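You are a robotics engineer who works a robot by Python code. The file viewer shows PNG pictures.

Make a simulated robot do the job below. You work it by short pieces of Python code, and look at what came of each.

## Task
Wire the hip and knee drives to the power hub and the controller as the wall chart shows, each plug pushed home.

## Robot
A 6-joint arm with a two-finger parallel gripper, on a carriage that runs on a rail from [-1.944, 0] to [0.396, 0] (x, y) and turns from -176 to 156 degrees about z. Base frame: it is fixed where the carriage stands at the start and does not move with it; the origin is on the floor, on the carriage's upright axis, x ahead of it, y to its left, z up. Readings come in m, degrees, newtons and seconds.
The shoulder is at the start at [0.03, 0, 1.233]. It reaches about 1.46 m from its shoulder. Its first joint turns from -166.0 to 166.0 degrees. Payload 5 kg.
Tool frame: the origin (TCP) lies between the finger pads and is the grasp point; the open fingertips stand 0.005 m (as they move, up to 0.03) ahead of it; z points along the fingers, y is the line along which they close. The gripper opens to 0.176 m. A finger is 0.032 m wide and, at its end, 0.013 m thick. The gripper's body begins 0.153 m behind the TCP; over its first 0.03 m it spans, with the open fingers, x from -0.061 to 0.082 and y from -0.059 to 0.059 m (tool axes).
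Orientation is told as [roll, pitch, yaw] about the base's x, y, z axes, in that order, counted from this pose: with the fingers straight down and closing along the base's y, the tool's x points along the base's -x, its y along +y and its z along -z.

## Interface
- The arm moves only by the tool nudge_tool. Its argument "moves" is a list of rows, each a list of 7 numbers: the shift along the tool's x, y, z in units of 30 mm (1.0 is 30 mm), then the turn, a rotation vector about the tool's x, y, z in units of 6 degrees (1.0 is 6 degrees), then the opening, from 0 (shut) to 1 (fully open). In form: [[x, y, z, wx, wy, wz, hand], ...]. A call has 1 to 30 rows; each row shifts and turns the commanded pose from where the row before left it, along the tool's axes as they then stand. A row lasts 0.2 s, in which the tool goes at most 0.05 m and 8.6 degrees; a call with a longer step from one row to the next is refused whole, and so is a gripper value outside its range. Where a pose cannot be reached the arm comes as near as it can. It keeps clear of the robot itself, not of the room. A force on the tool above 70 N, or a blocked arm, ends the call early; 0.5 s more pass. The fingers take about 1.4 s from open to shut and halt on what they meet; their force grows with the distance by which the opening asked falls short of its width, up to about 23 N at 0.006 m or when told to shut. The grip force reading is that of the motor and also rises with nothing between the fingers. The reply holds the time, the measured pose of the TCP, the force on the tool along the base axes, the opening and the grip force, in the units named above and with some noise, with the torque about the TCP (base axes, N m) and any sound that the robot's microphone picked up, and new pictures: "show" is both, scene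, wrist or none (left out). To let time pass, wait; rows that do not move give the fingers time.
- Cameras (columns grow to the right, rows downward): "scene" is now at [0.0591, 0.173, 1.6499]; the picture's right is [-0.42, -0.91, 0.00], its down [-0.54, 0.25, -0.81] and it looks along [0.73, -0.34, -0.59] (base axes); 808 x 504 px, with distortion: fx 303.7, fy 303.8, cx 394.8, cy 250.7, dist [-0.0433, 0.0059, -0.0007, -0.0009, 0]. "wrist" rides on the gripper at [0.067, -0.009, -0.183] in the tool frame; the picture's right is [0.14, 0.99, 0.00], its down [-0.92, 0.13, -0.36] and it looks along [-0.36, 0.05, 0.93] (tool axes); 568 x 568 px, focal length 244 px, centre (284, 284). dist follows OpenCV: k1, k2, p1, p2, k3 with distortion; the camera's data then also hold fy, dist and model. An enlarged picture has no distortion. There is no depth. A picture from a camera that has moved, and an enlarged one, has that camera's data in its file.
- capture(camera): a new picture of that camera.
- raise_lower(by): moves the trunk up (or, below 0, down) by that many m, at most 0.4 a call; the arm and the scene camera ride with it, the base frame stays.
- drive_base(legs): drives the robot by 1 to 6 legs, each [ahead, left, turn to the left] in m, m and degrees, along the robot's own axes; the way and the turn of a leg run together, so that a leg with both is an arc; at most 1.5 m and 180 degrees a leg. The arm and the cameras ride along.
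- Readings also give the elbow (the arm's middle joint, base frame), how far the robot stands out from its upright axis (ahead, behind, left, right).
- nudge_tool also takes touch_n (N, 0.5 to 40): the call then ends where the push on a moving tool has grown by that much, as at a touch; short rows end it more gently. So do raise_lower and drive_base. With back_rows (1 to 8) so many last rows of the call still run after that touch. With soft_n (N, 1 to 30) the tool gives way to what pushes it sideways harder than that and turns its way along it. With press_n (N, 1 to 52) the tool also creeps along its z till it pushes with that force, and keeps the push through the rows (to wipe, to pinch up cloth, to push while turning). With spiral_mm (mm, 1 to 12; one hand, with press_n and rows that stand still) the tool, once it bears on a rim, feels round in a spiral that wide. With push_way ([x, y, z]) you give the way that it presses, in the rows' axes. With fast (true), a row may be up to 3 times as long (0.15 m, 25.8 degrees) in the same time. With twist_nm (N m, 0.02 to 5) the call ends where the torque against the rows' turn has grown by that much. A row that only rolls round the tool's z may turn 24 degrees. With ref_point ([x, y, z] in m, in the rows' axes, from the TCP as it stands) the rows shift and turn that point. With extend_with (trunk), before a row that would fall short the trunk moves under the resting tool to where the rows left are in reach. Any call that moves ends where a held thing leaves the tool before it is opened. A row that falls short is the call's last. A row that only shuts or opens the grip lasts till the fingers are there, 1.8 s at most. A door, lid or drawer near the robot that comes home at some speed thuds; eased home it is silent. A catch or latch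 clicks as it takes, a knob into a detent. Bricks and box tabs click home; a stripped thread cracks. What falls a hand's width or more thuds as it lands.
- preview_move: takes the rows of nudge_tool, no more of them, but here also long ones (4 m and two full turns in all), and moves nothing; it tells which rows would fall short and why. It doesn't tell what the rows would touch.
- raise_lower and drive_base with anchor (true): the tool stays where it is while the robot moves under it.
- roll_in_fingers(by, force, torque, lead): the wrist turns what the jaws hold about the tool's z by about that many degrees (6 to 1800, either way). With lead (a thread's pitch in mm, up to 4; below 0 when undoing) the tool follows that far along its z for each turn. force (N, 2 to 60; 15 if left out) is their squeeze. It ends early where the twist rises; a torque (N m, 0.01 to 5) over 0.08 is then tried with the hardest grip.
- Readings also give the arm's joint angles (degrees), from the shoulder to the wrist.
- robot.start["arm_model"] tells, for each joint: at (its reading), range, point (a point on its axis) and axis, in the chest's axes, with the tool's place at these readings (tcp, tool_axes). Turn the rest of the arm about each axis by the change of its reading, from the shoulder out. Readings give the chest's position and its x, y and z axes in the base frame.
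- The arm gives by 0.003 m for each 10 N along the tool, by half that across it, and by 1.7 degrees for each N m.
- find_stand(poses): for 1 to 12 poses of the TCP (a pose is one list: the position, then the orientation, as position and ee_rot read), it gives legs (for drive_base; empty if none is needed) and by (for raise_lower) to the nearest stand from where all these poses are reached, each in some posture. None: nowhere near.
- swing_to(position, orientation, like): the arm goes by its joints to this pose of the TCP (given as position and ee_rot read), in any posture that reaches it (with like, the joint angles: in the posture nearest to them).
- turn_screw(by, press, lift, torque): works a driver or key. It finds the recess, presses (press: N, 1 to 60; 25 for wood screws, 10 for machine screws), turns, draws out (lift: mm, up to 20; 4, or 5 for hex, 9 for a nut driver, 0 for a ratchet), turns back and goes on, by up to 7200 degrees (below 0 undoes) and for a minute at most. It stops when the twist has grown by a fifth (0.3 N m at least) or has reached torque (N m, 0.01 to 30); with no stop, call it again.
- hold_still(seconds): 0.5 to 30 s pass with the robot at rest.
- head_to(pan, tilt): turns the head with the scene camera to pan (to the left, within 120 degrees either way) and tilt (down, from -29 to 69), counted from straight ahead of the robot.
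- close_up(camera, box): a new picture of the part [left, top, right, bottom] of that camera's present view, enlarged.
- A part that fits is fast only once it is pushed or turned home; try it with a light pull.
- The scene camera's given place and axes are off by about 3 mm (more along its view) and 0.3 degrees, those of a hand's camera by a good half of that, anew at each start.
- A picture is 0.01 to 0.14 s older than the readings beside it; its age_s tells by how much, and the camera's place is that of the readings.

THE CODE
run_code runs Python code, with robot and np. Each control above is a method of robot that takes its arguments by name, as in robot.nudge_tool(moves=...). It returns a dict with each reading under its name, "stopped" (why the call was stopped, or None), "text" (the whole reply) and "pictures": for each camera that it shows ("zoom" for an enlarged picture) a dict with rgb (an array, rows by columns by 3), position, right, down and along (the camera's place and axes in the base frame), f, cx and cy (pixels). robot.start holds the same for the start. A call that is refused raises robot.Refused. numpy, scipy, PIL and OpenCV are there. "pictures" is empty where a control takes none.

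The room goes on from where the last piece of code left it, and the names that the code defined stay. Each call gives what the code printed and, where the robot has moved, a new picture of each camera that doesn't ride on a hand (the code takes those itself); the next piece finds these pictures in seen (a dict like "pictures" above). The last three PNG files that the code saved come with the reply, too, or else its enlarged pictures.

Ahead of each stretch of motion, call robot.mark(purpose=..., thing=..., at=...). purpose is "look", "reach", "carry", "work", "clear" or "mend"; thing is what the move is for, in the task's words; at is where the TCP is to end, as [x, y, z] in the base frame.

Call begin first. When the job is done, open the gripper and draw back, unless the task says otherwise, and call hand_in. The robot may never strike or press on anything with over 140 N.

Request:
begin()

```text
The code runs in /workdir/runs/start0.
t: 0.0
position: [0.4825, -0.597, 1.1809]
ee_rot: [0.1, 0.0, 0.0]
force: [0.1, -0.3, 0.7]
moment: [0.0, 0.01, -0.01]
finger_gap: 0.176
gripper_force: 0.1
joint angles: [52.8, 29.3, 0.0, 100.1, 0.0, 50.7, -52.8]
elbow: [0.2437, -0.2841, 1.7793]
trunk travel left (down, up): [-0.2, 0.15]
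robot x, y, heading: [-0.0004, -0.004, -0.0]
stands out: [0.626, 2.174, 0.36, 0.717]
chest position: [-0.001, -0.0009, 1.2334]
chest axes: [[1.0, 0.0, 0.0], [0.0, 1.0, 0.0], [0.0, 0.0, 1.0]]
head pan, tilt: [-25.1, 36.3]
at 0 s; pictures: scene
```

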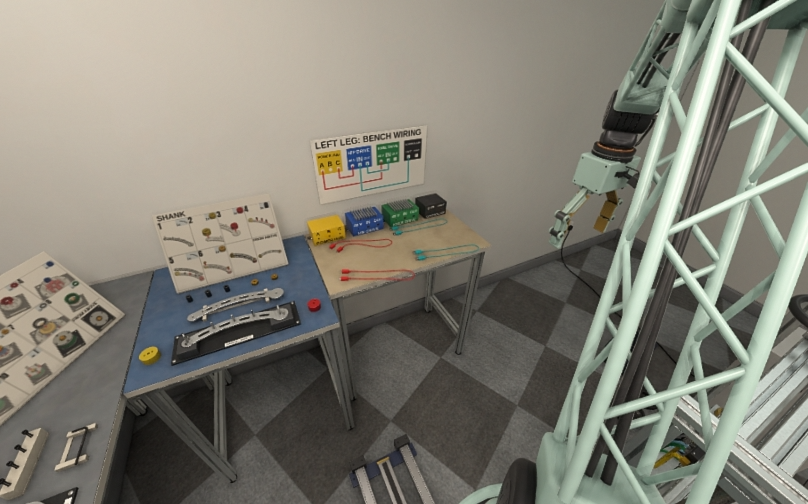

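```python
print(robot.start.keys())
for k,v in robot.start.items():
    if k not in('pictures',): print(k, v)
from PIL import Image
def save(p,name):
    Image.fromarray(np.asarray(p['rgb']).astype(np.uint8)).save(name)
r=robot.close_up(camera='scene',box=[300,115,440,215]); save(r['pictures']['zoom'],'a.png')
r=robot.close_up(camera='scene',box=[295,180,495,310]); save(r['pictures']['zoom'],'b.png')
print({k:v for k,v in r['pictures']['zoom'].items() if k!='rgb'}, r['pictures']['zoom']['rgb'].shape)
r=robot.capture(camera='wrist'); save(r['pictures']['wrist'],'c.png')
print({k:v for k,v in r['pictures']['wrist'].items() if k!='rgb'})
```

```text
dict_keys(['stopped', 'text', 't', 'position', 'ee_rot', 'force', 'moment', 'finger_gap', 'gripper_force', 'joint angles', 'elbow', 'trunk travel left (down, up)', 'robot x, y, heading', 'stands out', 'chest position', 'chest axes', 'head pan, tilt', 'pictures', 'arm_model'])
stopped None
text t: 0.0
position: [0.4825, -0.597, 1.1809]
ee_rot: [0.1, 0.0, 0.0]
force: [0.1, -0.3, 0.7]
moment: [0.0, 0.01, -0.01]
finger_gap: 0.176
gripper_force: 0.1
joint angles: [52.8, 29.3, 0.0, 100.1, 0.0, 50.7, -52.8]
elbow: [0.2437, -0.2841, 1.7793]
trunk travel left (down, up): [-0.2, 0.15]
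robot x, y, heading: [-0.0004, -0.004, -0.0]
stands out: [0.626, 2.174, 0.36, 0.717]
chest position: [-0.001, -0.0009, 1.2334]
chest axes: [[1.0, 0.0, 0.0], [0.0, 1.0, 0.0], [0.0, 0.0, 1.0]]
head pan, tilt: [-25.1, 36.3]
t 0.0
position [0.4825, -0.597, 1.1809]
ee_rot [0.1, 0.0, 0.0]
force [0.1, -0.3, 0.7]
moment [0.0, 0.01, -0.01]
finger_gap 0.176
gripper_force 0.1
joint angles [52.8, 29.3, 0.0, 100.1, 0.0, 50.7, -52.8]
elbow [0.2437, -0.2841, 1.7793]
trunk travel left (down, up) [-0.2, 0.15]
robot x, y, heading [-0.0004, -0.004, -0.0]
stands out [0.626, 2.174, 0.36, 0.717]
chest position [-0.001, -0.0009, 1.2334]
chest axes [[1.0, 0.0, 0.0], [0.0, 1.0, 0.0], [0.0, 0.0, 1.0]]
head pan, tilt [-25.1, 36.3]
arm_model {'at': [52.81, 29.29, 0.0, 100.06, -0.01, 50.65, -52.81], 'range': [[-164.0, 164.0], [-84.0, 118.0], [0.0, 0.0], [2.0, 147.0], [-164.0, 164.0], [-115.0, 115.0], [-172.0, 172.0]], 'point': [[0.03, 0.0, -0.178], [0.03, 0.0, 0.0], [0.0876, -0.076, 0.17], [0.2458, -0.2844, 0.5445], [0.3335, -0.3999, 0.4839], [0.483, -0.5969, 0.2811], [0.483, -0.5969, 0.2111]], 'axis': [[0.0, 0.0, -1.0], [0.7966, 0.6045, 0.0], [0.0, 0.0, 0.0], [0.7966, 0.6045, 0.0], [0.4674, -0.616, -0.6341], [0.7966, 0.6045, -0.0001], [-0.0001, 0.0, -1.0]], 'slides': [False, False, False, False, False, False, False], 'tcp': [0.4829, -0.5969, -0.0519], 'tool_axes': [[-1.0, -0.0001, 0.0001], [-0.0001, 1.0, 0.0], [-0.0001, 0.0, -1.0]]}
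{'position': array([0.0591, 0.173 , 1.6499]), 'right': array([-0.4241, -0.9056,  0.    ]), 'down': array([-0.5357,  0.2509, -0.8062]), 'along': array([ 0.7301, -0.3419, -0.5916]), 'f': 1175.0, 'cx': 402.7, 'cy': 275.4, 'age_s': 0.033} (507, 808, 3)
{'position': array([ 0.4158, -0.6066,  1.3635]), 'right': array([-0.1385,  0.9904, -0.0016]), 'down': array([0.9231, 0.1297, 0.3619]), 'along': array([ 0.3587,  0.0486, -0.9322]), 'f': 244.4, 'cx': 284.0, 'cy': 284.0, 'age_s': 0.029}
at 0 s; pictures: a.png, b.png, c.png
```

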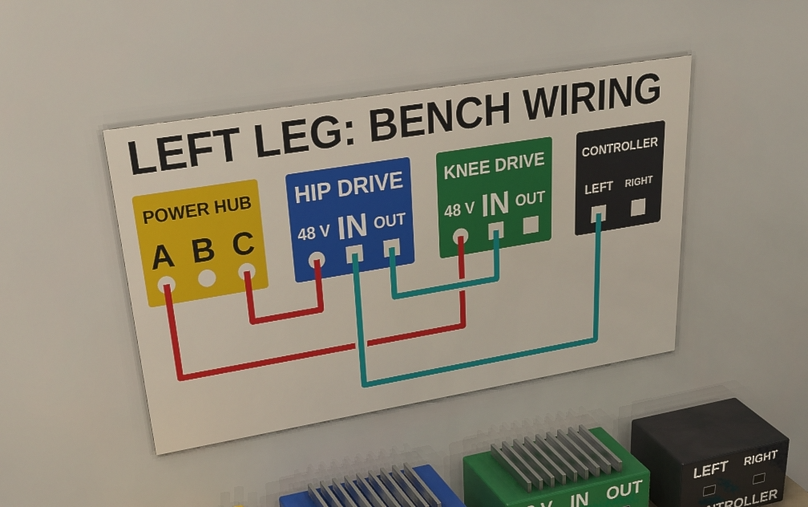

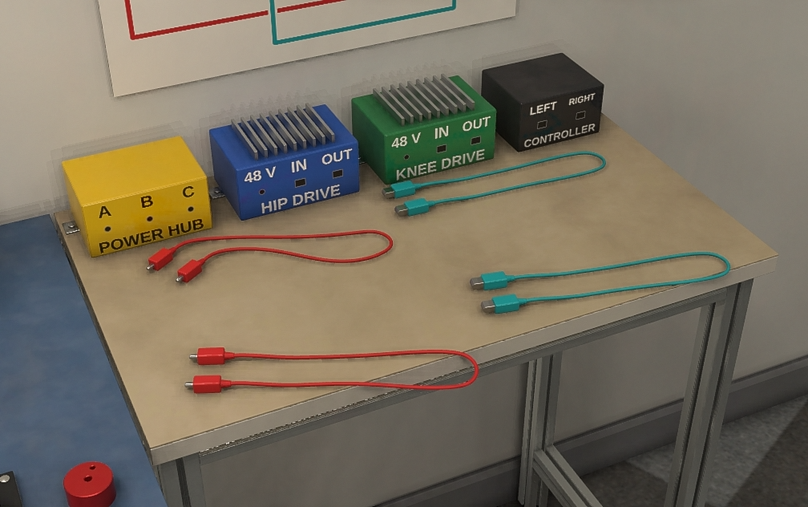

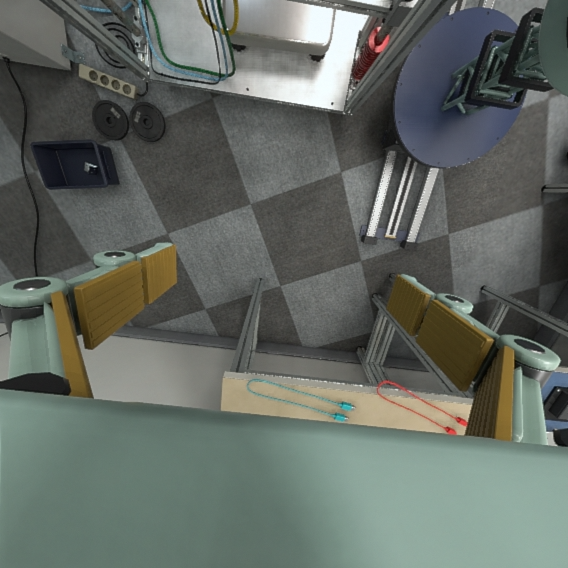

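```python
import cv2, json
P={}
def zoom(cam,box,name):
    r=robot.close_up(camera=cam,box=box); p=r['pictures']['zoom']; save(p,name+'.png'); P[name]=p
    print(name,p['rgb'].shape,{k:(np.round(v,4).tolist() if hasattr(v,'shape') else v) for k,v in p.items() if k!='rgb'})
    return p
def ray(p,uv):
    u,v=uv
    x=(u-p['cx'])/p['f']; y=(v-p['cy'])/p.get('fy',p['f'])
    if 'dist' in p and p['dist'] is not None:
        K=np.array([[p['f'],0,p['cx']],[0,p.get('fy',p['f']),p['cy']],[0,0,1]])
        x,y=cv2.undistortPoints(np.array([[[u,v]]],float),K,np.array(p['dist'],float))[0,0]
    d=np.array(p['along'])+x*np.array(p['right'])+y*np.array(p['down'])
    return np.array(p['position'],float),d/np.linalg.norm(d)
def onz(p,uv,z):
    o,d=ray(p,uv); return o+d*(z-o[2])/d[2]
def onplane(p,uv,p0,n):
    o,d=ray(p,uv); n=np.array(n); return o+d*((np.array(p0)-o)@n)/(d@n)
def tri(obs):
    A=np.zeros((3,3));b=np.zeros(3);R=[]
    for p,uv in obs:
        o,d=ray(p,uv);M=np.eye(3)-np.outer(d,d);A+=M;b+=M@o;R.append((o,M))
    X=np.linalg.solve(A,b)
    return X,[round(float(np.linalg.norm(M@(X-o))),4) for o,M in R]
def proj(p,X):
    v=np.array(X)-np.array(p['position']); z=v@np.array(p['along'])
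    x=(v@np.array(p['right']))/z; y=(v@np.array(p['down']))/z
    if 'dist' in p and p['dist'] is not None:
        k1,k2,p1,p2,k3=p['dist']; r2=x*x+y*y; s=1+k1*r2+k2*r2*r2+k3*r2**3
        x,y=x*s+2*p1*x*y+p2*(r2+2*x*x), y*s+p1*(r2+2*y*y)+2*p2*x*y
    return np.array([p['cx']+p['f']*x,p['cy']+p.get('fy',p['f'])*y])
zoom('scene',[300,205,400,290],'s0a')
zoom('scene',[375,185,495,270],'s0b')
zoom('wrist',[215,350,475,450],'w0')
print({k:v for k,v in robot.start['pictures']['scene'].items() if k!='rgb'})
```

```text
s0a (507, 808, 3) {'position': [0.0591, 0.173, 1.6499], 'right': [-0.4241, -0.9056, 0.0], 'down': [-0.5357, 0.2509, -0.8062], 'along': [0.7301, -0.3419, -0.5916], 'f': 1802.5, 'cx': 671.0, 'cy': 272.0, 'age_s': 0.033}
s0b (507, 808, 3) {'position': [0.0591, 0.173, 1.6499], 'right': [-0.4241, -0.9056, 0.0], 'down': [-0.5357, 0.2509, -0.8062], 'along': [0.7301, -0.3419, -0.5916], 'f': 1798.8, 'cx': 163.6, 'cy': 391.4, 'age_s': 0.033}
w0 (568, 568, 3) {'position': [0.4158, -0.6066, 1.3635], 'right': [-0.1385, 0.9904, -0.0016], 'down': [0.9231, 0.1297, 0.3619], 'along': [0.3587, 0.0486, -0.9322], 'f': 533.9, 'cx': 150.7, 'cy': 30.6, 'age_s': 0.029}
{'position': array([0.0591, 0.173 , 1.6499]), 'right': array([-0.4241, -0.9056,  0.    ]), 'down': array([-0.5357,  0.2509, -0.8062]), 'along': array([ 0.7301, -0.3419, -0.5916]), 'f': 303.7, 'cx': 394.8, 'cy': 250.7, 'fy': 303.8, 'dist': array([-0.0433,  0.0059, -0.0007, -0.0009,  0.    ]), 'model': 'radial', 'age_s': 0.033}
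at 0 s; pictures: s0a.png, s0b.png, w0.png
```

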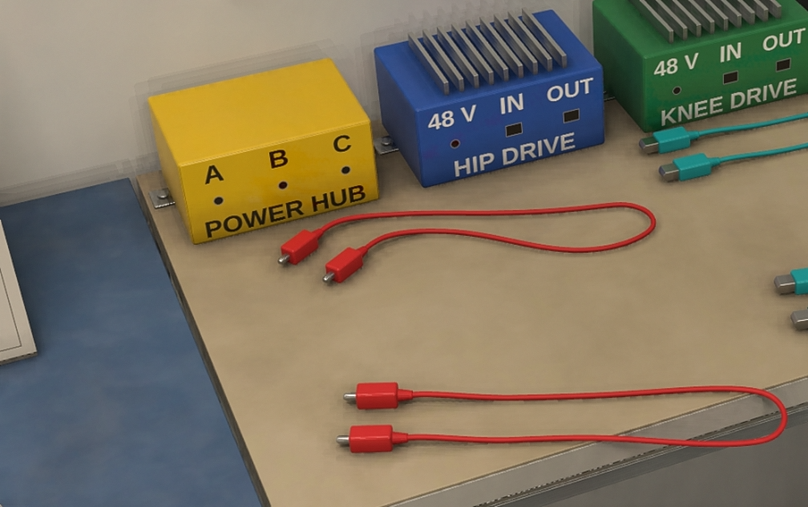

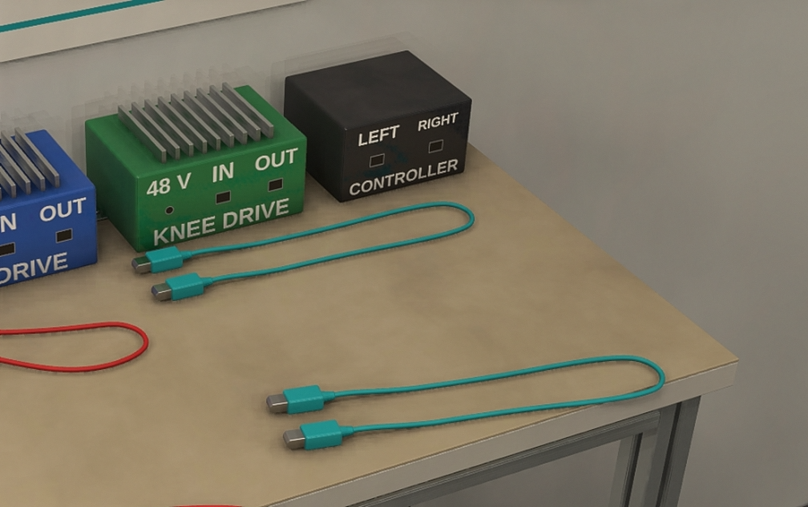

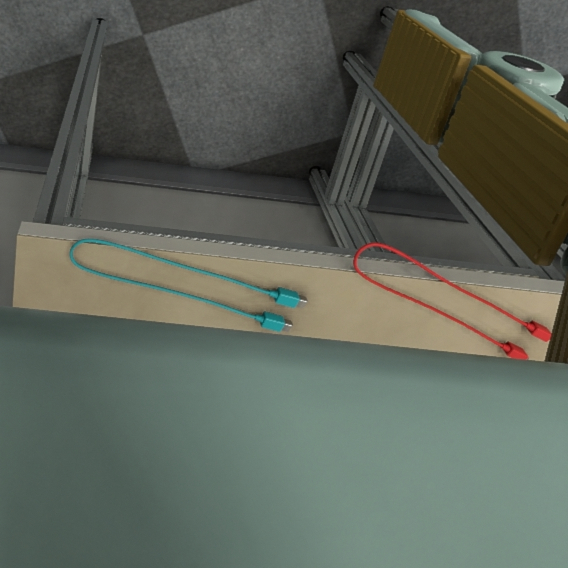

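```python
print(tri([(P['s0b'],(738,360)),(P['w0'],(17,235))]))
print(tri([(P['s0b'],(322,433)),(P['w0'],(288,297))]))
print(tri([(P['s0b'],(303,398)),(P['w0'],(274,321))]))
print(tri([(P['s0a'],(372,437)),(P['w0'],(539,331))]))
print(tri([(P['s0a'],(377,394)),(P['w0'],(516,351))]))
```

```text
(array([ 0.89249486, -0.70253106,  0.85505068]), [0.0014, 0.0014])
(array([ 0.93545869, -0.36247343,  0.86433676]), [0.0004, 0.0004])
(array([ 0.97823946, -0.37049878,  0.86406259]), [0.0001, 0.0001])
(array([ 0.95063888, -0.02710616,  0.86091119]), [0.0004, 0.0004])
(array([ 0.9892088 , -0.04306538,  0.86184265]), [0.0003, 0.0003])
at 0 s; pictures: none, as the robot has not moved
```

```python
ZT=0.855
np.set_printoptions(precision=4,suppress=True)
for n,uv in [('hubBL',(194,243)),('hubBR',(379,200)),('hipBL',(425,187)),('hipBR',(604,143))]:
    print(n,onz(P['s0a'],uv,ZT))
for n,uv in [('kneeBL',(137,251)),('kneeBR',(303,211)),('cBL',(341,202)),('cBR',(465,172))]:
    print(n,onz(P['s0b'],uv,ZT))
def plen(p,pts,z):
    X=np.array([onz(p,u,z) for u in pts]); return np.linalg.norm(np.diff(X,axis=0),axis=1).sum(),X
for n,p,pts in [('red far',P['s0a'],[(318,233),(340,220),(380,213),(480,212),(560,210),(620,204),(645,208),(655,221),(645,236),(615,247),(570,250),(520,242),(470,233),(420,231),(385,237),(362,251)]),
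 ('red near',P['s0a'],[(398,395),(500,397),(600,394),(700,389),(750,390),(775,398),(786,415),(778,433),(750,442),(700,442),(600,438),(500,438),(392,437)]),
 ('teal far',P['s0b'],[(182,256),(250,243),(330,223),(400,209),(445,203),(465,207),(473,217),(465,229),(430,238),(350,253),(280,269),(203,283)]),
 ('teal near',P['s0b'],[(322,396),(420,388),(520,372),(600,358),(640,358),(658,366),(663,380),(650,393),(600,402),(500,413),(420,424),(341,431)])]:
    L,X=plen(p,pts,ZT+0.003); print(n,L,X[0],X[-1],X[len(X)//2])
n=[1,0,0]
for nm,p,uv in [('A','s0a',(219,201)),('B','s0a',(283,185)),('C','s0a',(346,170)),('h48','s0a',(455,144)),('hIN','s0a',(514,130)),('hOUT','s0a',(571,116)),('k48','s0b',(170,210)),('kIN','s0b',(223,197)),('kOUT','s0b',(276,185)),('L','s0b',(377,161)),('R','s0b',(436,146))]:
    print(nm,onplane(P[p],uv,[1.27,0,0],n))
zoom('scene',[325,260,365,290],'s0c');zoom('scene',[405,242,445,267],'s0d');zoom('scene',[345,205,395,240],'s0e')
```

```text
hubBL [1.2281 0.027  0.855 ]
hubBR [ 1.2246 -0.1186  0.855 ]
hipBL [ 1.2269 -0.1575  0.855 ]
hipBR [ 1.2267 -0.3127  0.855 ]
kneeBL [ 1.2292 -0.3504  0.855 ]
kneeBR [ 1.2279 -0.5075  0.855 ]
cBL [ 1.2273 -0.5449  0.855 ]
cBR [ 1.2264 -0.6718  0.855 ]
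red far 0.5331714184510831 [ 1.1966 -0.0614  0.858 ] [ 1.1595 -0.0849  0.858 ] [ 1.0869 -0.2864  0.858 ]
red near 0.5534845898309653 [ 0.9871 -0.0568  0.858 ] [ 0.9478 -0.0397  0.858 ] [ 0.857  -0.2858  0.858 ]
teal far 0.5420015682383577 [ 1.2018 -0.379   0.858 ] [ 1.1574 -0.3766  0.858 ] [ 1.1528 -0.6321  0.858 ]
teal near 0.5451419784165491 [ 0.9814 -0.3886  0.858 ] [ 0.9382 -0.3802  0.858 ] [ 0.8905 -0.6303  0.858 ]
A [ 1.27   -0.0031  0.8594]
B [ 1.27   -0.0544  0.86  ]
C [ 1.27   -0.106   0.8599]
h48 [ 1.27   -0.1984  0.8598]
hIN [ 1.27   -0.2501  0.8597]
hOUT [ 1.27   -0.3013  0.86  ]
k48 [ 1.27   -0.4001  0.8603]
kIN [ 1.27   -0.4511  0.8607]
kOUT [ 1.27   -0.5033  0.86  ]
L [ 1.27   -0.606   0.8598]
R [ 1.27   -0.6681  0.8607]
s0c (507, 808, 3) {'position': [0.0591, 0.173, 1.6499], 'right': [-0.4241, -0.9056, 0.0], 'down': [-0.5357, 0.2509, -0.8062], 'along': [0.7301, -0.3419, -0.5916], 'f': 4348.9, 'cx': 1118.3, 'cy': -95.6, 'age_s': 0.033}
s0d (507, 808, 3) {'position': [0.0591, 0.173, 1.6499], 'right': [-0.4241, -0.9056, 0.0], 'down': [-0.5357, 0.2509, -0.8062], 'along': [0.7301, -0.3419, -0.5916], 'f': 4348.9, 'cx': -29.6, 'cy': 198.7, 'age_s': 0.033}
s0e (507, 808, 3) {'position': [0.0591, 0.173, 1.6499], 'right': [-0.4241, -0.9056, 0.0], 'down': [-0.5357, 0.2509, -0.8062], 'along': [0.7301, -0.3419, -0.5916], 'f': 4348.9, 'cx': 759.8, 'cy': 657.2, 'age_s': 0.033}
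at 0 s; pictures: s0c.png, s0d.png, s0e.png
```

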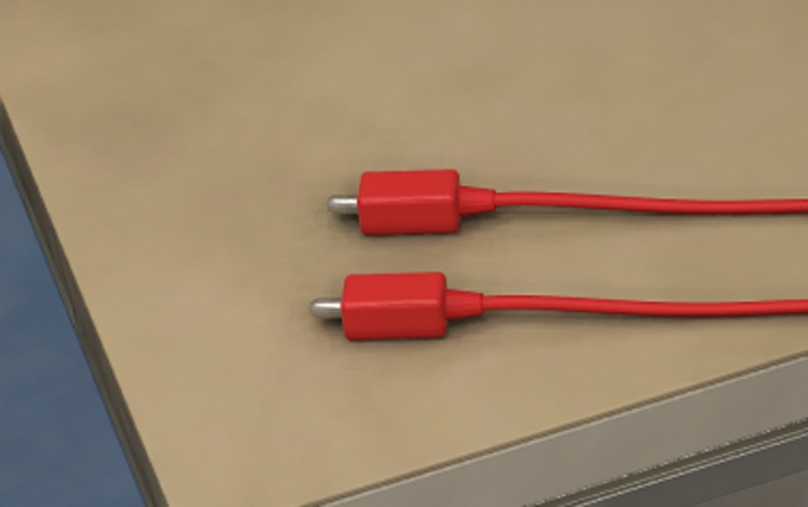

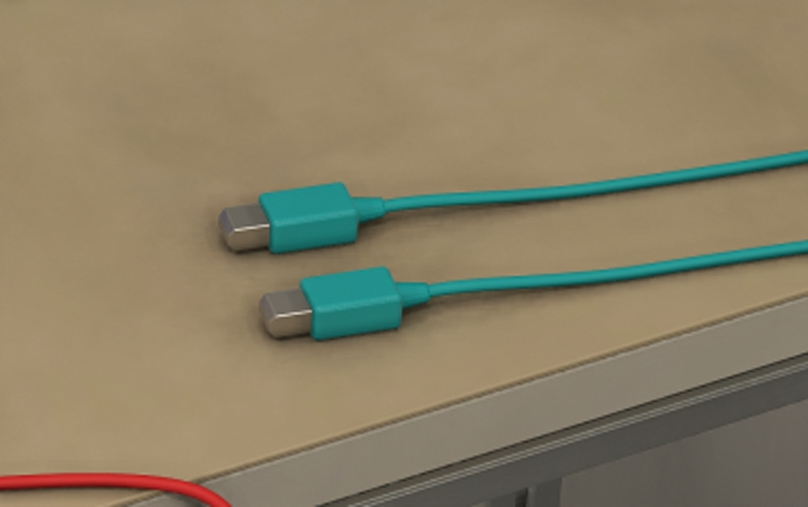

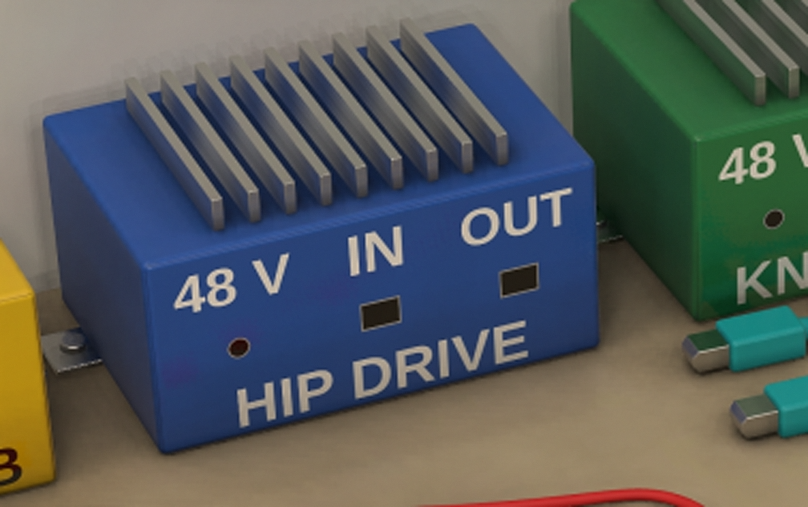

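```python
zoom('scene',[530,140,660,260],'g0')
zoom('wrist',[0,200,220,420],'g1')
zoom('wrist',[360,240,568,448],'g2')
for nm,p,uv in [('A','s0a',(219,201)),('B','s0a',(283,185)),('C','s0a',(346,170)),('h48','s0a',(455,144)),('hIN','s0a',(514,130)),('hOUT','s0a',(571,116)),('k48','s0b',(170,210)),('kIN','s0b',(223,197)),('kOUT','s0b',(276,185)),('L','s0b',(377,161)),('R','s0b',(436,146))]:
    print(nm,onplane(P[p],uv,[1.227,0,0],[1,0,0]))
print('top',onplane(P['s0e'],(148,268),[1.227,0,0],[1,0,0]))
poses=[[1.2,0,0.91,0,0,0],[1.2,-0.58,0.91,0,0,0],[1.2,-0.58,1.0,0,0,0],[0.95,-0.03,0.885,0,0,65],[0.935,-0.36,0.885,0,0,80],[1.19,-0.05,0.885,0,0,115],[1.19,-0.36,0.885,0,0,90]]
print(robot.find_stand(poses=poses)['text'])
```

```text
g0 (507, 808, 3) {'position': [0.0591, 0.173, 1.6499], 'right': [-0.4241, -0.9056, 0.0], 'down': [-0.5357, 0.2509, -0.8062], 'along': [0.7301, -0.3419, -0.5916], 'f': 1235.8, 'cx': -435.1, 'cy': 466.7, 'age_s': 0.033}
g1 (568, 568, 3) {'position': [0.4158, -0.6066, 1.3635], 'right': [-0.1385, 0.9904, -0.0016], 'down': [0.9231, 0.1297, 0.3619], 'along': [0.3587, 0.0486, -0.9322], 'f': 630.9, 'cx': 733.2, 'cy': 216.9, 'age_s': 0.029}
g2 (568, 568, 3) {'position': [0.4158, -0.6066, 1.3635], 'right': [-0.1385, 0.9904, -0.0016], 'down': [0.9231, 0.1297, 0.3619], 'along': [0.3587, 0.0486, -0.9322], 'f': 667.3, 'cx': -207.5, 'cy': 120.2, 'age_s': 0.029}
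A [1.227  0.0032 0.8874]
B [ 1.227  -0.0463  0.888 ]
C [ 1.227  -0.0961  0.888 ]
h48 [ 1.227  -0.1852  0.8879]
hIN [ 1.227  -0.2351  0.8878]
hOUT [ 1.227  -0.2845  0.8881]
k48 [ 1.227  -0.3798  0.8884]
kIN [ 1.227  -0.4289  0.8887]
kOUT [ 1.227  -0.4793  0.888 ]
L [ 1.227  -0.5783  0.8878]
R [ 1.227  -0.6382  0.8887]
top [ 1.227  -0.1574  0.9257]
legs: [[0.3919, 0.0, 0.0]]
by: 0.0
at 0 s; pictures: scene, g0.png, g1.png, g2.png
```

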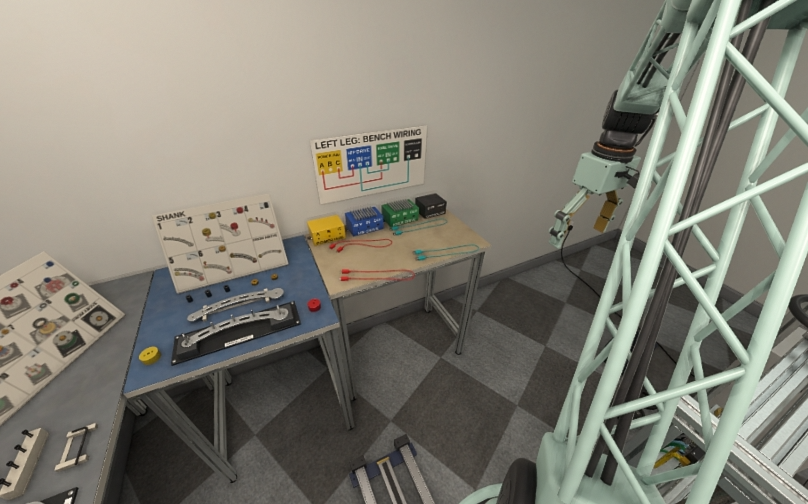

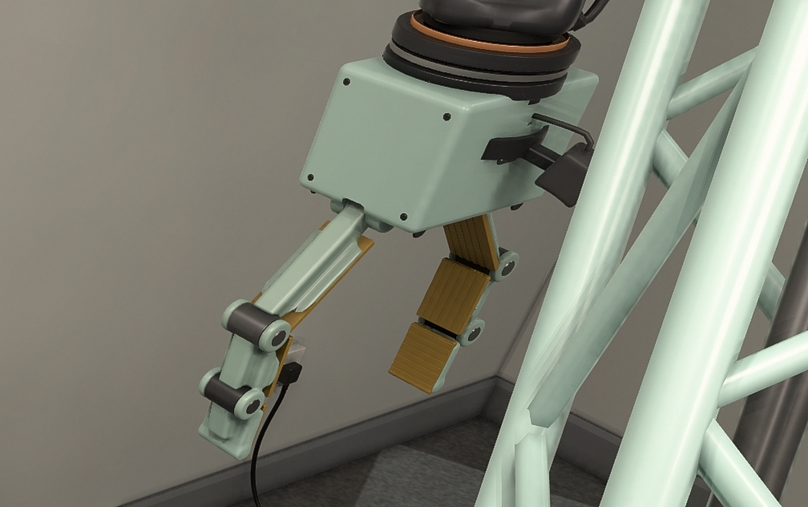

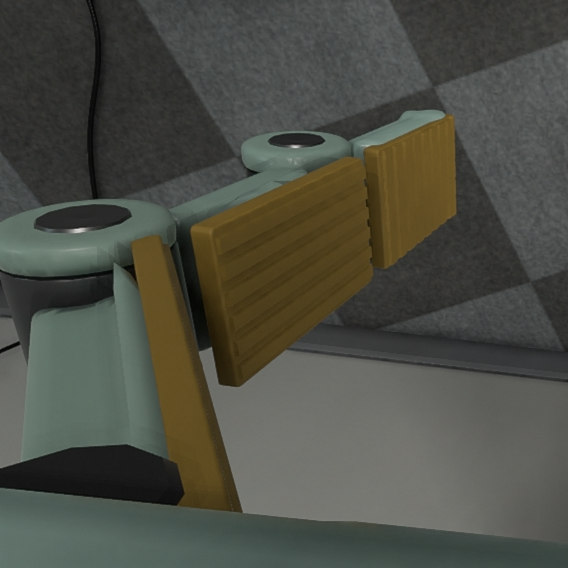

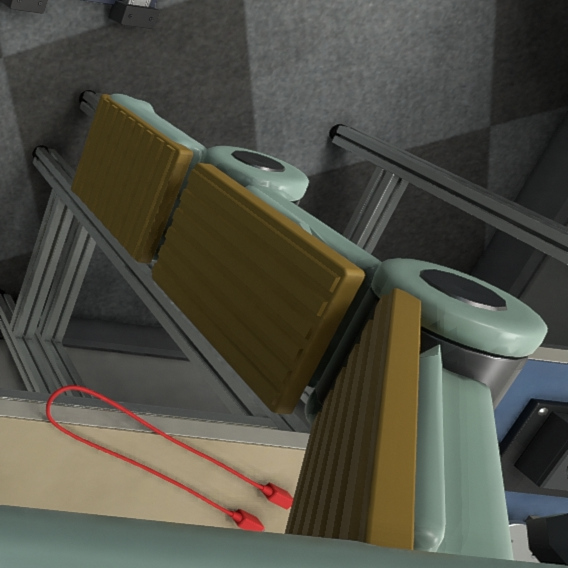

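```python
T0=np.array(robot.start['position'])
for n,a,b in [('tip -x',(433,393),(452,117)),('tip +x',(389,372),(456,214)),('padtop -x',(456,345),(372,148)),('knuckle',(476,332),(296,140)),('knuckle2',(509,265),(83,217))]:
    X,e=tri([(P['g0'],a),(P['g1'],b)]); print(n,X-T0,e)
for n,a,b in [('knuckle',(254,405),(257,160)),('knuckle2',(279,336),(463,288))]:
    X,e=tri([(P['g0'],a),(P['g2'],b)]); print(n,X-T0,e)
zoom('scene',[540,195,590,255],'g3')
zoom('scene',[318,232,358,257],'s0f');zoom('scene',[385,218,425,243],'s0g')
```

```text
tip -x [-0.019  -0.0873 -0.0006] [0.0033, 0.0033]
tip +x [ 0.0124 -0.0861 -0.0008] [0.0024, 0.0024]
padtop -x [-0.0182 -0.0904  0.0366] [0.0024, 0.0024]
knuckle [-0.0204 -0.1028  0.0447] [0.0022, 0.0022]
knuckle2 [-0.0219 -0.1001  0.0965] [0.0017, 0.0017]
knuckle [-0.0191  0.1044  0.0424] [0.0012, 0.0012]
knuckle2 [-0.019   0.1054  0.092 ] [0.0008, 0.0008]
g3 (507, 808, 3) {'position': [0.0591, 0.173, 1.6499], 'right': [-0.4241, -0.9056, 0.0], 'down': [-0.5357, 0.2509, -0.8062], 'along': [0.7301, -0.3419, -0.5916], 'f': 2515.1, 'cx': -1029.5, 'cy': 469.4, 'age_s': 0.033}
s0f (507, 808, 3) {'position': [0.0591, 0.173, 1.6499], 'right': [-0.4241, -0.9056, 0.0], 'down': [-0.5357, 0.2509, -0.8062], 'along': [0.7301, -0.3419, -0.5916], 'f': 4348.9, 'cx': 1218.3, 'cy': 341.7, 'age_s': 0.033}
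s0g (507, 808, 3) {'position': [0.0591, 0.173, 1.6499], 'right': [-0.4241, -0.9056, 0.0], 'down': [-0.5357, 0.2509, -0.8062], 'along': [0.7301, -0.3419, -0.5916], 'f': 4348.9, 'cx': 257.1, 'cy': 542.4, 'age_s': 0.033}
at 0 s; pictures: g3.png, s0f.png, s0g.png
```

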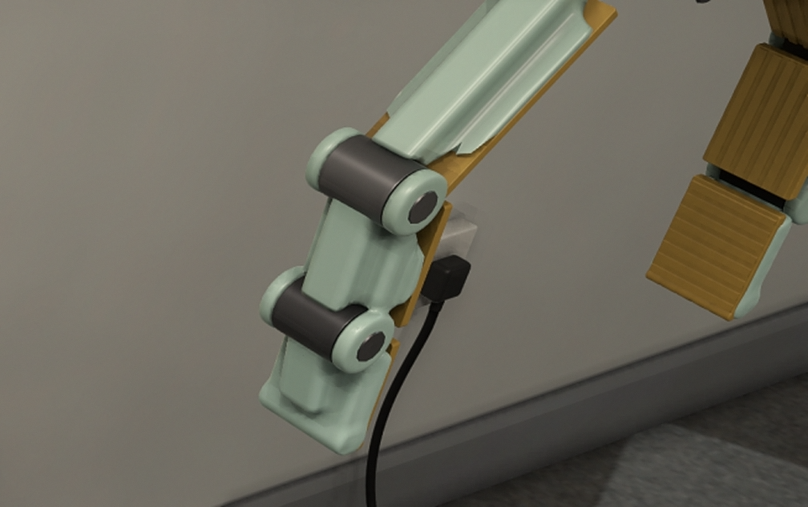

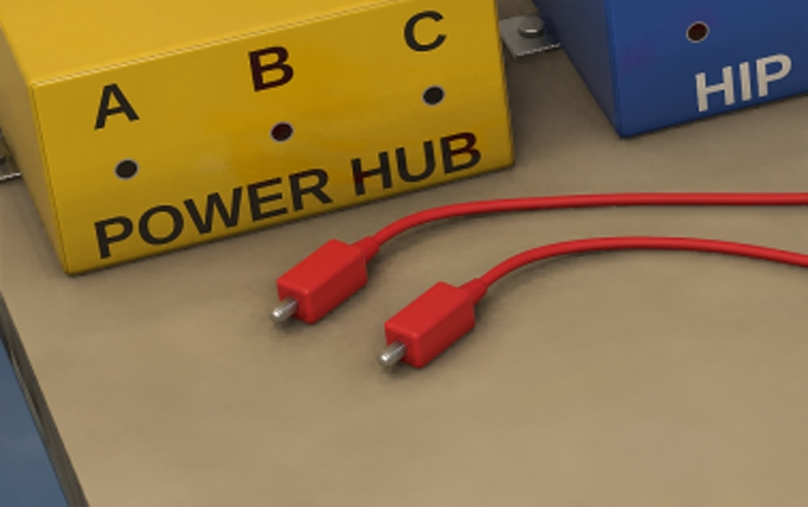

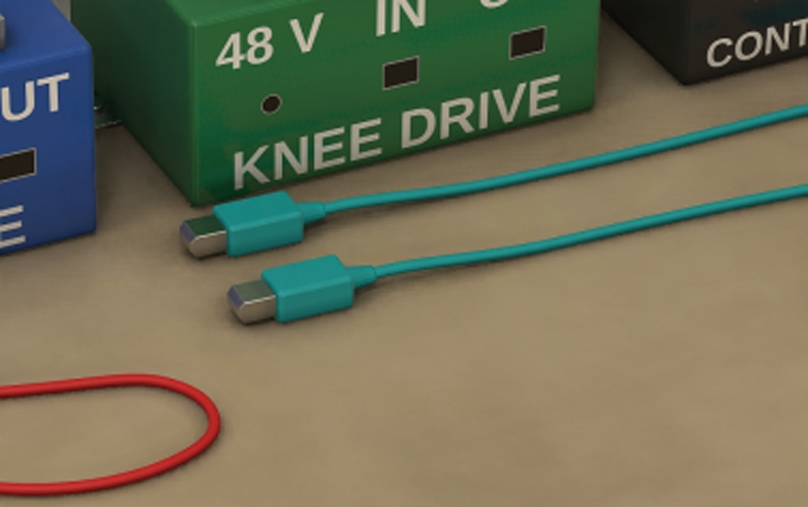

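```python
robot.mark(purpose='reach',thing='red power lead',at=[0.872,-0.597,1.181])
r=robot.drive_base(legs=[[0.39,0,0]]); print(r['text'])
S1=r['pictures']['scene']; P['S1']=S1
print({k:v for k,v in S1.items() if k!='rgb'})
r=robot.capture(camera='wrist'); P['W1']=r['pictures']['wrist']; save(P['W1'],'W1.png')
```

```text
t: 2.7
position: [0.8758, -0.5952, 1.1819]
ee_rot: [0.0, 0.0, 0.2]
force: [-0.4, 0.2, 0.0]
moment: [-0.09, 0.04, -0.02]
finger_gap: 0.176
gripper_force: 0.0
joint angles: [52.8, 29.3, 0.0, 100.0, 0.0, 50.7, -52.8]
elbow: [0.6379, -0.2815, 1.7765]
trunk travel left (down, up): [-0.2, 0.15]
robot x, y, heading: [0.3928, 0.0012, 0.4]
stands out: [0.553, 2.566, 0.36, 0.717]
chest position: [0.3903, -0.0005, 1.2331]
chest axes: [[1.0, 0.0033, -0.0001], [-0.0033, 1.0, -0.0002], [0.0001, 0.0002, 1.0]]
head pan, tilt: [-25.1, 36.3]
{'position': array([0.4495, 0.1737, 1.6499]), 'right': array([-0.4211, -0.907 ,  0.0002]), 'down': array([-0.5366,  0.249 , -0.8062]), 'along': array([ 0.7312, -0.3396, -0.5916]), 'f': 303.7, 'cx': 394.8, 'cy': 250.7, 'fy': 303.8, 'dist': array([-0.0433,  0.0059, -0.0007, -0.0009,  0.    ]), 'model': 'radial', 'age_s': 0.047}
at 3 s; pictures: scene, W1.png
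```

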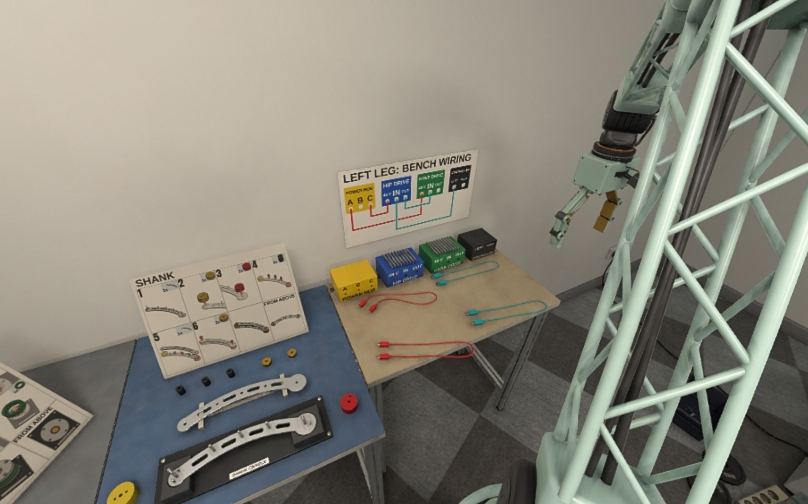

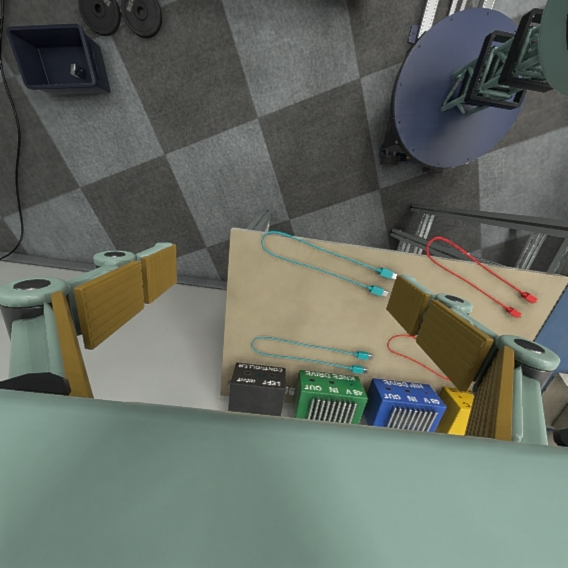

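```python
zoom('wrist',[335,335,415,415],'w1a')
zoom('wrist',[245,335,335,425],'w1b')
zoom('wrist',[395,360,475,440],'w1c')
```

```text
w1a (568, 568, 3) {'position': [0.8097, -0.6039, 1.3637], 'right': [-0.141, 0.99, 0.0008], 'down': [0.9228, 0.1312, 0.3624], 'along': [0.3586, 0.0518, -0.932], 'f': 1735.1, 'cx': -362.1, 'cy': -362.1, 'age_s': 0.043}
w1b (568, 568, 3) {'position': [0.8097, -0.6039, 1.3637], 'right': [-0.141, 0.99, 0.0008], 'down': [0.9228, 0.1312, 0.3624], 'along': [0.3586, 0.0518, -0.932], 'f': 1542.3, 'cx': 246.1, 'cy': -321.9, 'age_s': 0.043}
w1c (568, 568, 3) {'position': [0.8097, -0.6039, 1.3637], 'right': [-0.141, 0.99, 0.0008], 'down': [0.9228, 0.1312, 0.3624], 'along': [0.3586, 0.0518, -0.932], 'f': 1735.1, 'cx': -788.1, 'cy': -539.6, 'age_s': 0.043}
at 3 s; pictures: w1a.png, w1b.png, w1c.png
```

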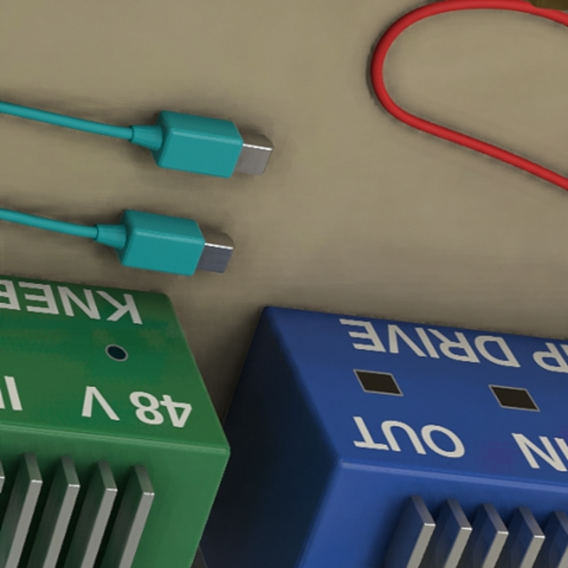

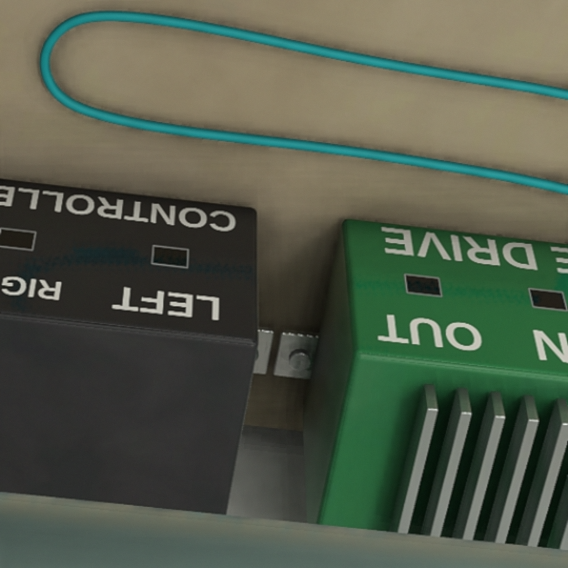

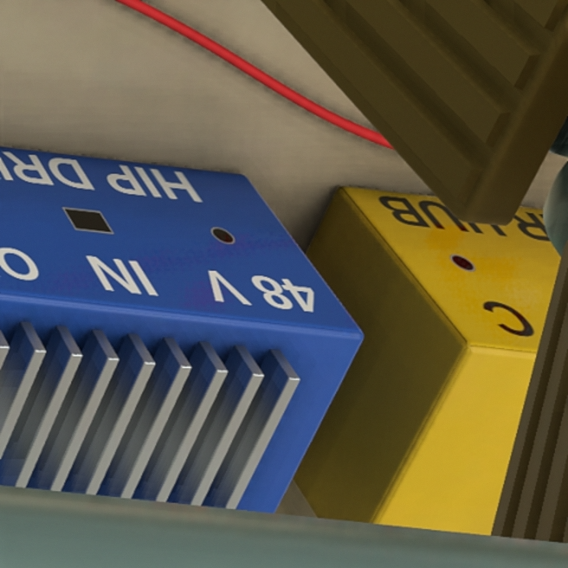

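```python
zoom('scene',[332,272,402,317],'s1a')
zoom('scene',[390,248,460,292],'s1b')
zoom('scene',[435,235,505,280],'s1c')
```

```text
s1a (507, 808, 3) {'position': [0.4495, 0.1737, 1.6499], 'right': [-0.4211, -0.907, 0.0002], 'down': [-0.5366, 0.249, -0.8062], 'along': [0.7312, -0.3396, -0.5916], 'f': 3401.6, 'cx': 716.4, 'cy': -238.9, 'age_s': 0.047}
s1b (507, 808, 3) {'position': [0.4495, 0.1737, 1.6499], 'right': [-0.4211, -0.907, 0.0002], 'down': [-0.5366, 0.249, -0.8062], 'along': [0.7312, -0.3396, -0.5916], 'f': 3484.4, 'cx': 56.1, 'cy': 30.8, 'age_s': 0.047}
s1c (507, 808, 3) {'position': [0.4495, 0.1737, 1.6499], 'right': [-0.4211, -0.907, 0.0002], 'down': [-0.5366, 0.249, -0.8062], 'along': [0.7312, -0.3396, -0.5916], 'f': 3394.9, 'cx': -441.1, 'cy': 176.1, 'age_s': 0.047}
at 3 s; pictures: s1a.png, s1b.png, s1c.png
```

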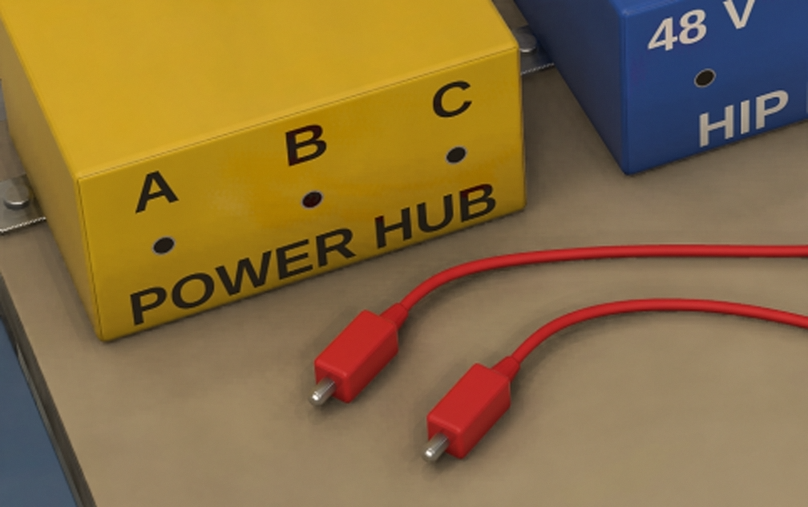

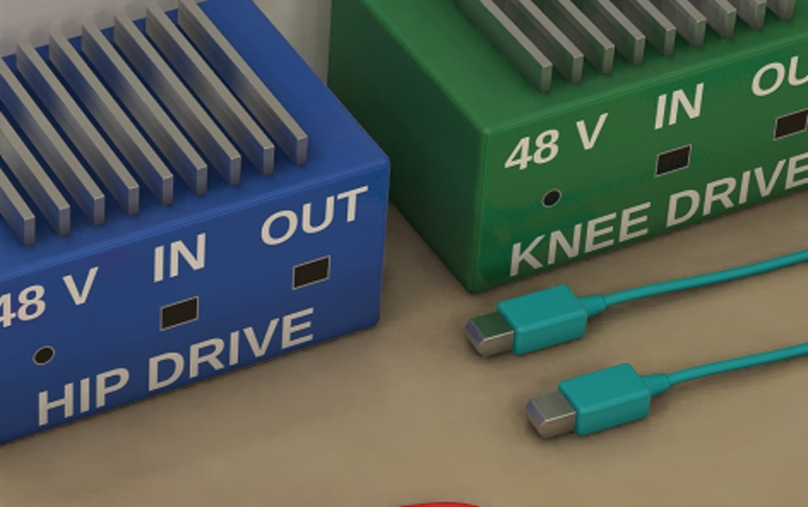

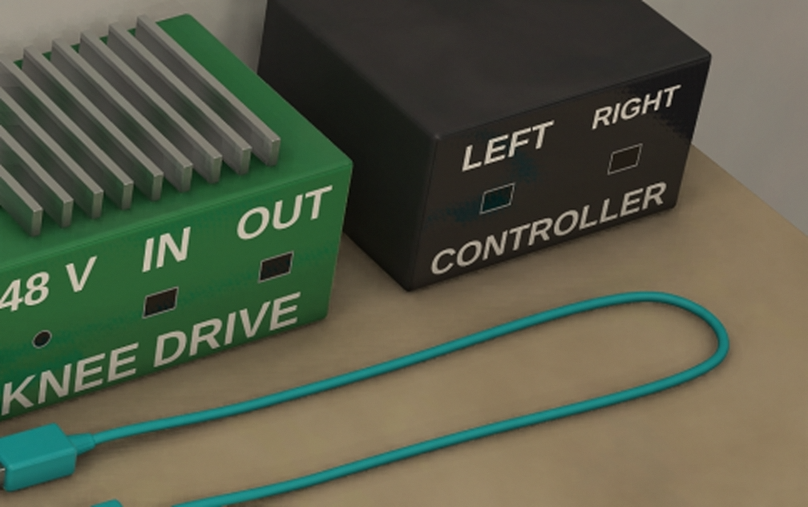

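```python
OBS={
'A':[('s0f',(126.5,169)),('s1a',(163.5,245.5))],
'C':[('s0f',(433.5,95.5)),('s1a',(456,155)),('w1c',(463,263))],
'h48':[('s0e',(239,347.5)),('s1b',(44,355.5)),('w1c',(223,235.5))],
'hIN':[('s0e',(380.5,313.5)),('s1b',(179.5,313)),('w1a',(514.5,398.5))],
'hOUT':[('s0e',(519,279.5)),('s1b',(311.5,272.5)),('w1a',(378,382.5))],
'k48':[('s0g',(271.5,104)),('s1b',(551.5,198)),('w1a',(117,352.5))],
'kIN':[('s0g',(401,73)),('s1b',(673.5,160.5)),('w1b',(548,299.5))],
'kOUT':[('s0g',(527,42)),('s1c',(275.5,267)),('w1b',(423.5,286))],
'L':[('s0b',(377,161)),('s1c',(497,198.5)),('w1b',(170,256.5))],
'hipBR':[('s0e',(598,347)),('s1b',(379,324)),('w1a',(266,307))],
'kneeBL':[('s0g',(192,206)),('s1b',(472,293)),('w1a',(166,293))],
'cBL':[('s0b',(341,202)),('s1c',(410,291)),('w1b',(256,208))],
}
for k,o in OBS.items():
    ob=[(P[a],b) for a,b in o]
    print(k,tri(ob),'| scene only',tri(ob[:2])[0], '| s1+w', tri(ob[1:]) if len(ob)>2 else '')
```

```text
A (array([1.2352, 0.0029, 0.8826]), [0.0006, 0.0006]) | scene only [1.2352 0.0029 0.8826] | s1+w 
C (array([ 1.2293, -0.0949,  0.8896]), [0.0029, 0.0011, 0.0037]) | scene only [ 1.2356 -0.0973  0.8823] | s1+w (array([ 1.23  , -0.0942,  0.8908]), [0.0023, 0.0023])
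h48 (array([ 1.2289, -0.1841,  0.89  ]), [0.0029, 0.001, 0.0036]) | scene only [ 1.2357 -0.1875  0.8823] | s1+w (array([ 1.2296, -0.1834,  0.8911]), [0.0022, 0.0022])
hIN (array([ 1.2288, -0.2336,  0.8903]), [0.003, 0.001, 0.0037]) | scene only [ 1.2363 -0.2378  0.8819] | s1+w (array([ 1.2295, -0.2329,  0.8915]), [0.0022, 0.0022])
hOUT (array([ 1.2285, -0.2832,  0.8905]), [0.0029, 0.0011, 0.0036]) | scene only [ 1.2352 -0.2875  0.8829] | s1+w (array([ 1.2293, -0.2824,  0.8915]), [0.0022, 0.0022])
k48 (array([ 1.2278, -0.3772,  0.891 ]), [0.0032, 0.0009, 0.0036]) | scene only [ 1.2366 -0.3834  0.8818] | s1+w (array([ 1.2287, -0.3762,  0.8921]), [0.0021, 0.0021])
kIN (array([ 1.2275, -0.4266,  0.8913]), [0.0032, 0.0009, 0.0037]) | scene only [ 1.236  -0.4333  0.8822] | s1+w (array([ 1.2283, -0.4257,  0.8925]), [0.0021, 0.0021])
kOUT (array([ 1.2272, -0.4758,  0.8917]), [0.0032, 0.001, 0.0038]) | scene only [ 1.2349 -0.4826  0.8833] | s1+w (array([ 1.228 , -0.4748,  0.8929]), [0.0023, 0.0023])
L (array([ 1.2267, -0.5747,  0.8917]), [0.0037, 0.0006, 0.004]) | scene only [ 1.2369 -0.5846  0.8813] | s1+w (array([ 1.2272, -0.5734,  0.8935]), [0.0021, 0.0021])
hipBR (array([ 1.2296, -0.3116,  0.8563]), [0.0033, 0.001, 0.0042]) | scene only [ 1.2371 -0.3167  0.8474] | s1+w (array([ 1.2302, -0.3108,  0.8579]), [0.0025, 0.0025])
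kneeBL (array([ 1.2299, -0.3488,  0.8561]), [0.0025, 0.0006, 0.0031]) | scene only [ 1.2356 -0.353   0.8494] | s1+w (array([ 1.2302, -0.3483,  0.8575]), [0.0018, 0.0018])
cBL (array([ 1.2268, -0.5412,  0.8588]), [0.0036, 0.0007, 0.0039]) | scene only [ 1.2365 -0.5502  0.8485] | s1+w (array([ 1.2275, -0.54  ,  0.8604]), [0.0021, 0.0021])
at 3 s; pictures: none, as the robot has not moved
```

```python
from scipy.spatial.transform import Rotation as Rot, Slerp
from scipy.optimize import least_squares
from scipy import ndimage as ndi
R0=np.diag([-1.,1,-1])
def Rof(e): return Rot.from_euler('xyz',e,degrees=True).as_matrix()@R0
def eof(R): return Rot.from_matrix(R@R0).as_euler('xyz',degrees=True)
# ---------- plug model: origin = centre of body, +X toward the pin
DIM={'teal':dict(L=.030,W=.018,H=.014,pl=.014,pw=.013,ph=.010),'red':dict(L=.030,W=.016,H=.014,pl=.012,pw=.006,ph=.006)}
_s=np.array([[np.cos(a)*np.cos(b),np.sin(a)*np.cos(b),np.sin(b)] for a in np.linspace(0,2*np.pi,12,endpoint=False) for b in np.linspace(-1.2,1.2,5)]+[[0,0,1],[0,0,-1]])
def boxpts(c,s,r=0):
    C=np.array([[i,j,k] for i in(-1,1) for j in(-1,1) for k in(-1,1)])*(np.array(s)/2-r)+c
    return (C[:,None,:]+r*_s[None]).reshape(-1,3) if r else C
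def projm(p,X):
    v=np.asarray(X)-np.array(p['position']); z=v@np.array(p['along'])
    return np.stack([p['cx']+p['f']*(v@np.array(p['right']))/z,p['cy']+p['f']*(v@np.array(p['down']))/z],-1)
def hull(uv): return cv2.convexHull(uv.astype(np.float32))[:,0,:]
def cmask(p,col):
    im=cv2.GaussianBlur(p['rgb'].astype(np.float32),(0,0),0.8); r,g,b=im[...,0],im[...,1],im[...,2]; s=r+g+b+12
    if col=='red': return ((r-g)/s>0.27)&((g-b)/s<0.09)
    return ((b-r)/s>0.14)&(np.abs(g-b)/s<0.10)
def sdf(m):
    d=ndi.distance_transform_edt(~m)-ndi.distance_transform_edt(m); d-=0.5*np.sign(d); return ndi.gaussian_filter(d,0.8)
def outline(p,c,R,D,n=120):
    H=hull(projm(p,boxpts(np.zeros(3),[D['L'],D['W'],D['H']],0.0015)@R.T+c))
    Hp=hull(projm(p,boxpts([D['L']/2+D['pl']/2,0,0],[D['pl'],D['pw']+.002,D['ph']+.002])@R.T+c))
    Hb=hull(projm(p,boxpts([-D['L']/2-.008,0,0],[.016,.009,.009])@R.T+c))
    # sample by angle round the centre for a steady parametrisation
    c2=projm(p,c); a=np.linspace(0,2*np.pi,n,endpoint=False); d=np.stack([np.cos(a),np.sin(a)],1)
    E=np.roll(H,-1,0)-H; N=np.stack([E[:,1],-E[:,0]],1).astype(float); h=((H-c2)*N).sum(1); N*=np.sign(h)[:,None]; h=np.abs(h)
    dn=d@N.T; t=np.where(dn>1e-9,h[None]/np.maximum(dn,1e-9),1e9).min(1)
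    S=c2+d*t[:,None]
    ok=np.array([cv2.pointPolygonTest(Hp,tuple(map(float,s)),False)<0 and cv2.pointPolygonTest(Hb,tuple(map(float,s)),False)<0 for s in S])
    return S,ok
def fitplug(views,col,x0,free=(0,1,5),dims=False,show=None):
    # x = [x,y,z,roll,pitch,yaw]
    x0=np.array(x0,float); D=dict(DIM[col]); F=[sdf(cmask(p,col)) for p in views]; sc=np.array([1e-3]*3+[1.]*3); free=list(free)
    def un(q):
        x=x0.copy(); x[free]+=q[:len(free)]*sc[free]; d=dict(D)
        if dims:
            for i,k in enumerate('LWH'): d[k]+=q[len(free)+i]*1e-3
        return x,d
    q=np.zeros(len(free)+3*dims)
    for it,fs in enumerate((1.5,0.6,0.25,0.2)):
        x,d=un(q); R=Rot.from_euler('xyz',x[3:],degrees=True).as_matrix(); oks=[outline(p,x[:3],R,d)[1] for p in views]
        def res(q):
            x,d=un(q); R=Rot.from_euler('xyz',x[3:],degrees=True).as_matrix(); o=[]
            for p,f,ok in zip(views,F,oks):
                S=outline(p,x[:3],R,d)[0][ok]; mm=1e3*((x0[:3]-p['position'])@p['along'])/p['f']
                o.append(ndi.map_coordinates(f,[S[:,1]-.5,S[:,0]-.5],order=1,mode='nearest')*mm)
            return np.concatenate(o)
        def jac(q):
            return np.stack([(res(q+0.1*e)-res(q-0.1*e))/0.2 for e in np.eye(len(q))],1)
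        s=least_squares(res,q,jac=jac,loss='cauchy',f_scale=fs,max_nfev=15); q=s.x
    x,d=un(q); R=Rot.from_euler('xyz',x[3:],degrees=True).as_matrix()
    if show:
        T=[]
        for p in views:
            S,ok=outline(p,x[:3],R,d); c=S.mean(0); w=np.abs(S-c).max()*1.9; k=200/w
            im=cv2.warpAffine(np.ascontiguousarray(p['rgb']),np.array([[k,0,200-k*(c[0]-.5)],[0,k,200-k*(c[1]-.5)]]),(400,400),flags=cv2.INTER_CUBIC)
            for s_,o in zip(S,ok): cv2.circle(im,tuple(np.round((s_-c)*k+200).astype(int).tolist()),1,(255,255,0) if o else (0,0,255),-1)
            T.append(im)
        Image.fromarray(np.hstack(T)).save(show+'.png')
    return x,({k:round(d[k],4) for k in 'LWH'}),round(float(np.median(np.abs(s.fun))),3)
ZT=0.855
c=onz(P['s1b'],(542,319),ZT+.007); print(c)
print(fitplug([P['s1b'],P['s0g']],'teal',[*c,0,0,90],free=(0,1,2,5),dims=True,show='f1'))
c=onz(P['w1a'],(162,243),ZT+.007); print(c)
print(fitplug([P['w1a']],'teal',[*c,0,0,90],free=(0,1,5),dims=False,show='f2'))
c=onz(P['s1a'],(357,356),ZT+.007); print(c)
print(fitplug([P['s1a'],P['s0f']],'red',[*c,0,0,125],free=(0,1,2,5),dims=True,show='f3'))
```

```text
[ 1.2013 -0.3595  0.862 ]
(array([ 1.208 , -0.3647,  0.8548,  0.    ,  0.    , 87.0691]), {'L': np.float64(0.0262), 'W': np.float64(0.0156), 'H': np.float64(0.0133)}, 0.041)
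[ 1.207  -0.3568  0.862 ]
(array([ 1.2075, -0.3563,  0.862 ,  0.    ,  0.    , 77.9942]), {'L': 0.03, 'W': 0.018, 'H': 0.014}, 0.98)
[ 1.1828 -0.0416  0.862 ]
(array([  1.1919,  -0.0446,   0.8526,   0.    ,   0.    , 123.1039]), {'L': np.float64(0.0263), 'W': np.float64(0.0137), 'H': np.float64(0.0137)}, 0.041)
at 3 s; pictures: f1.png, f2.png, f3.png
```

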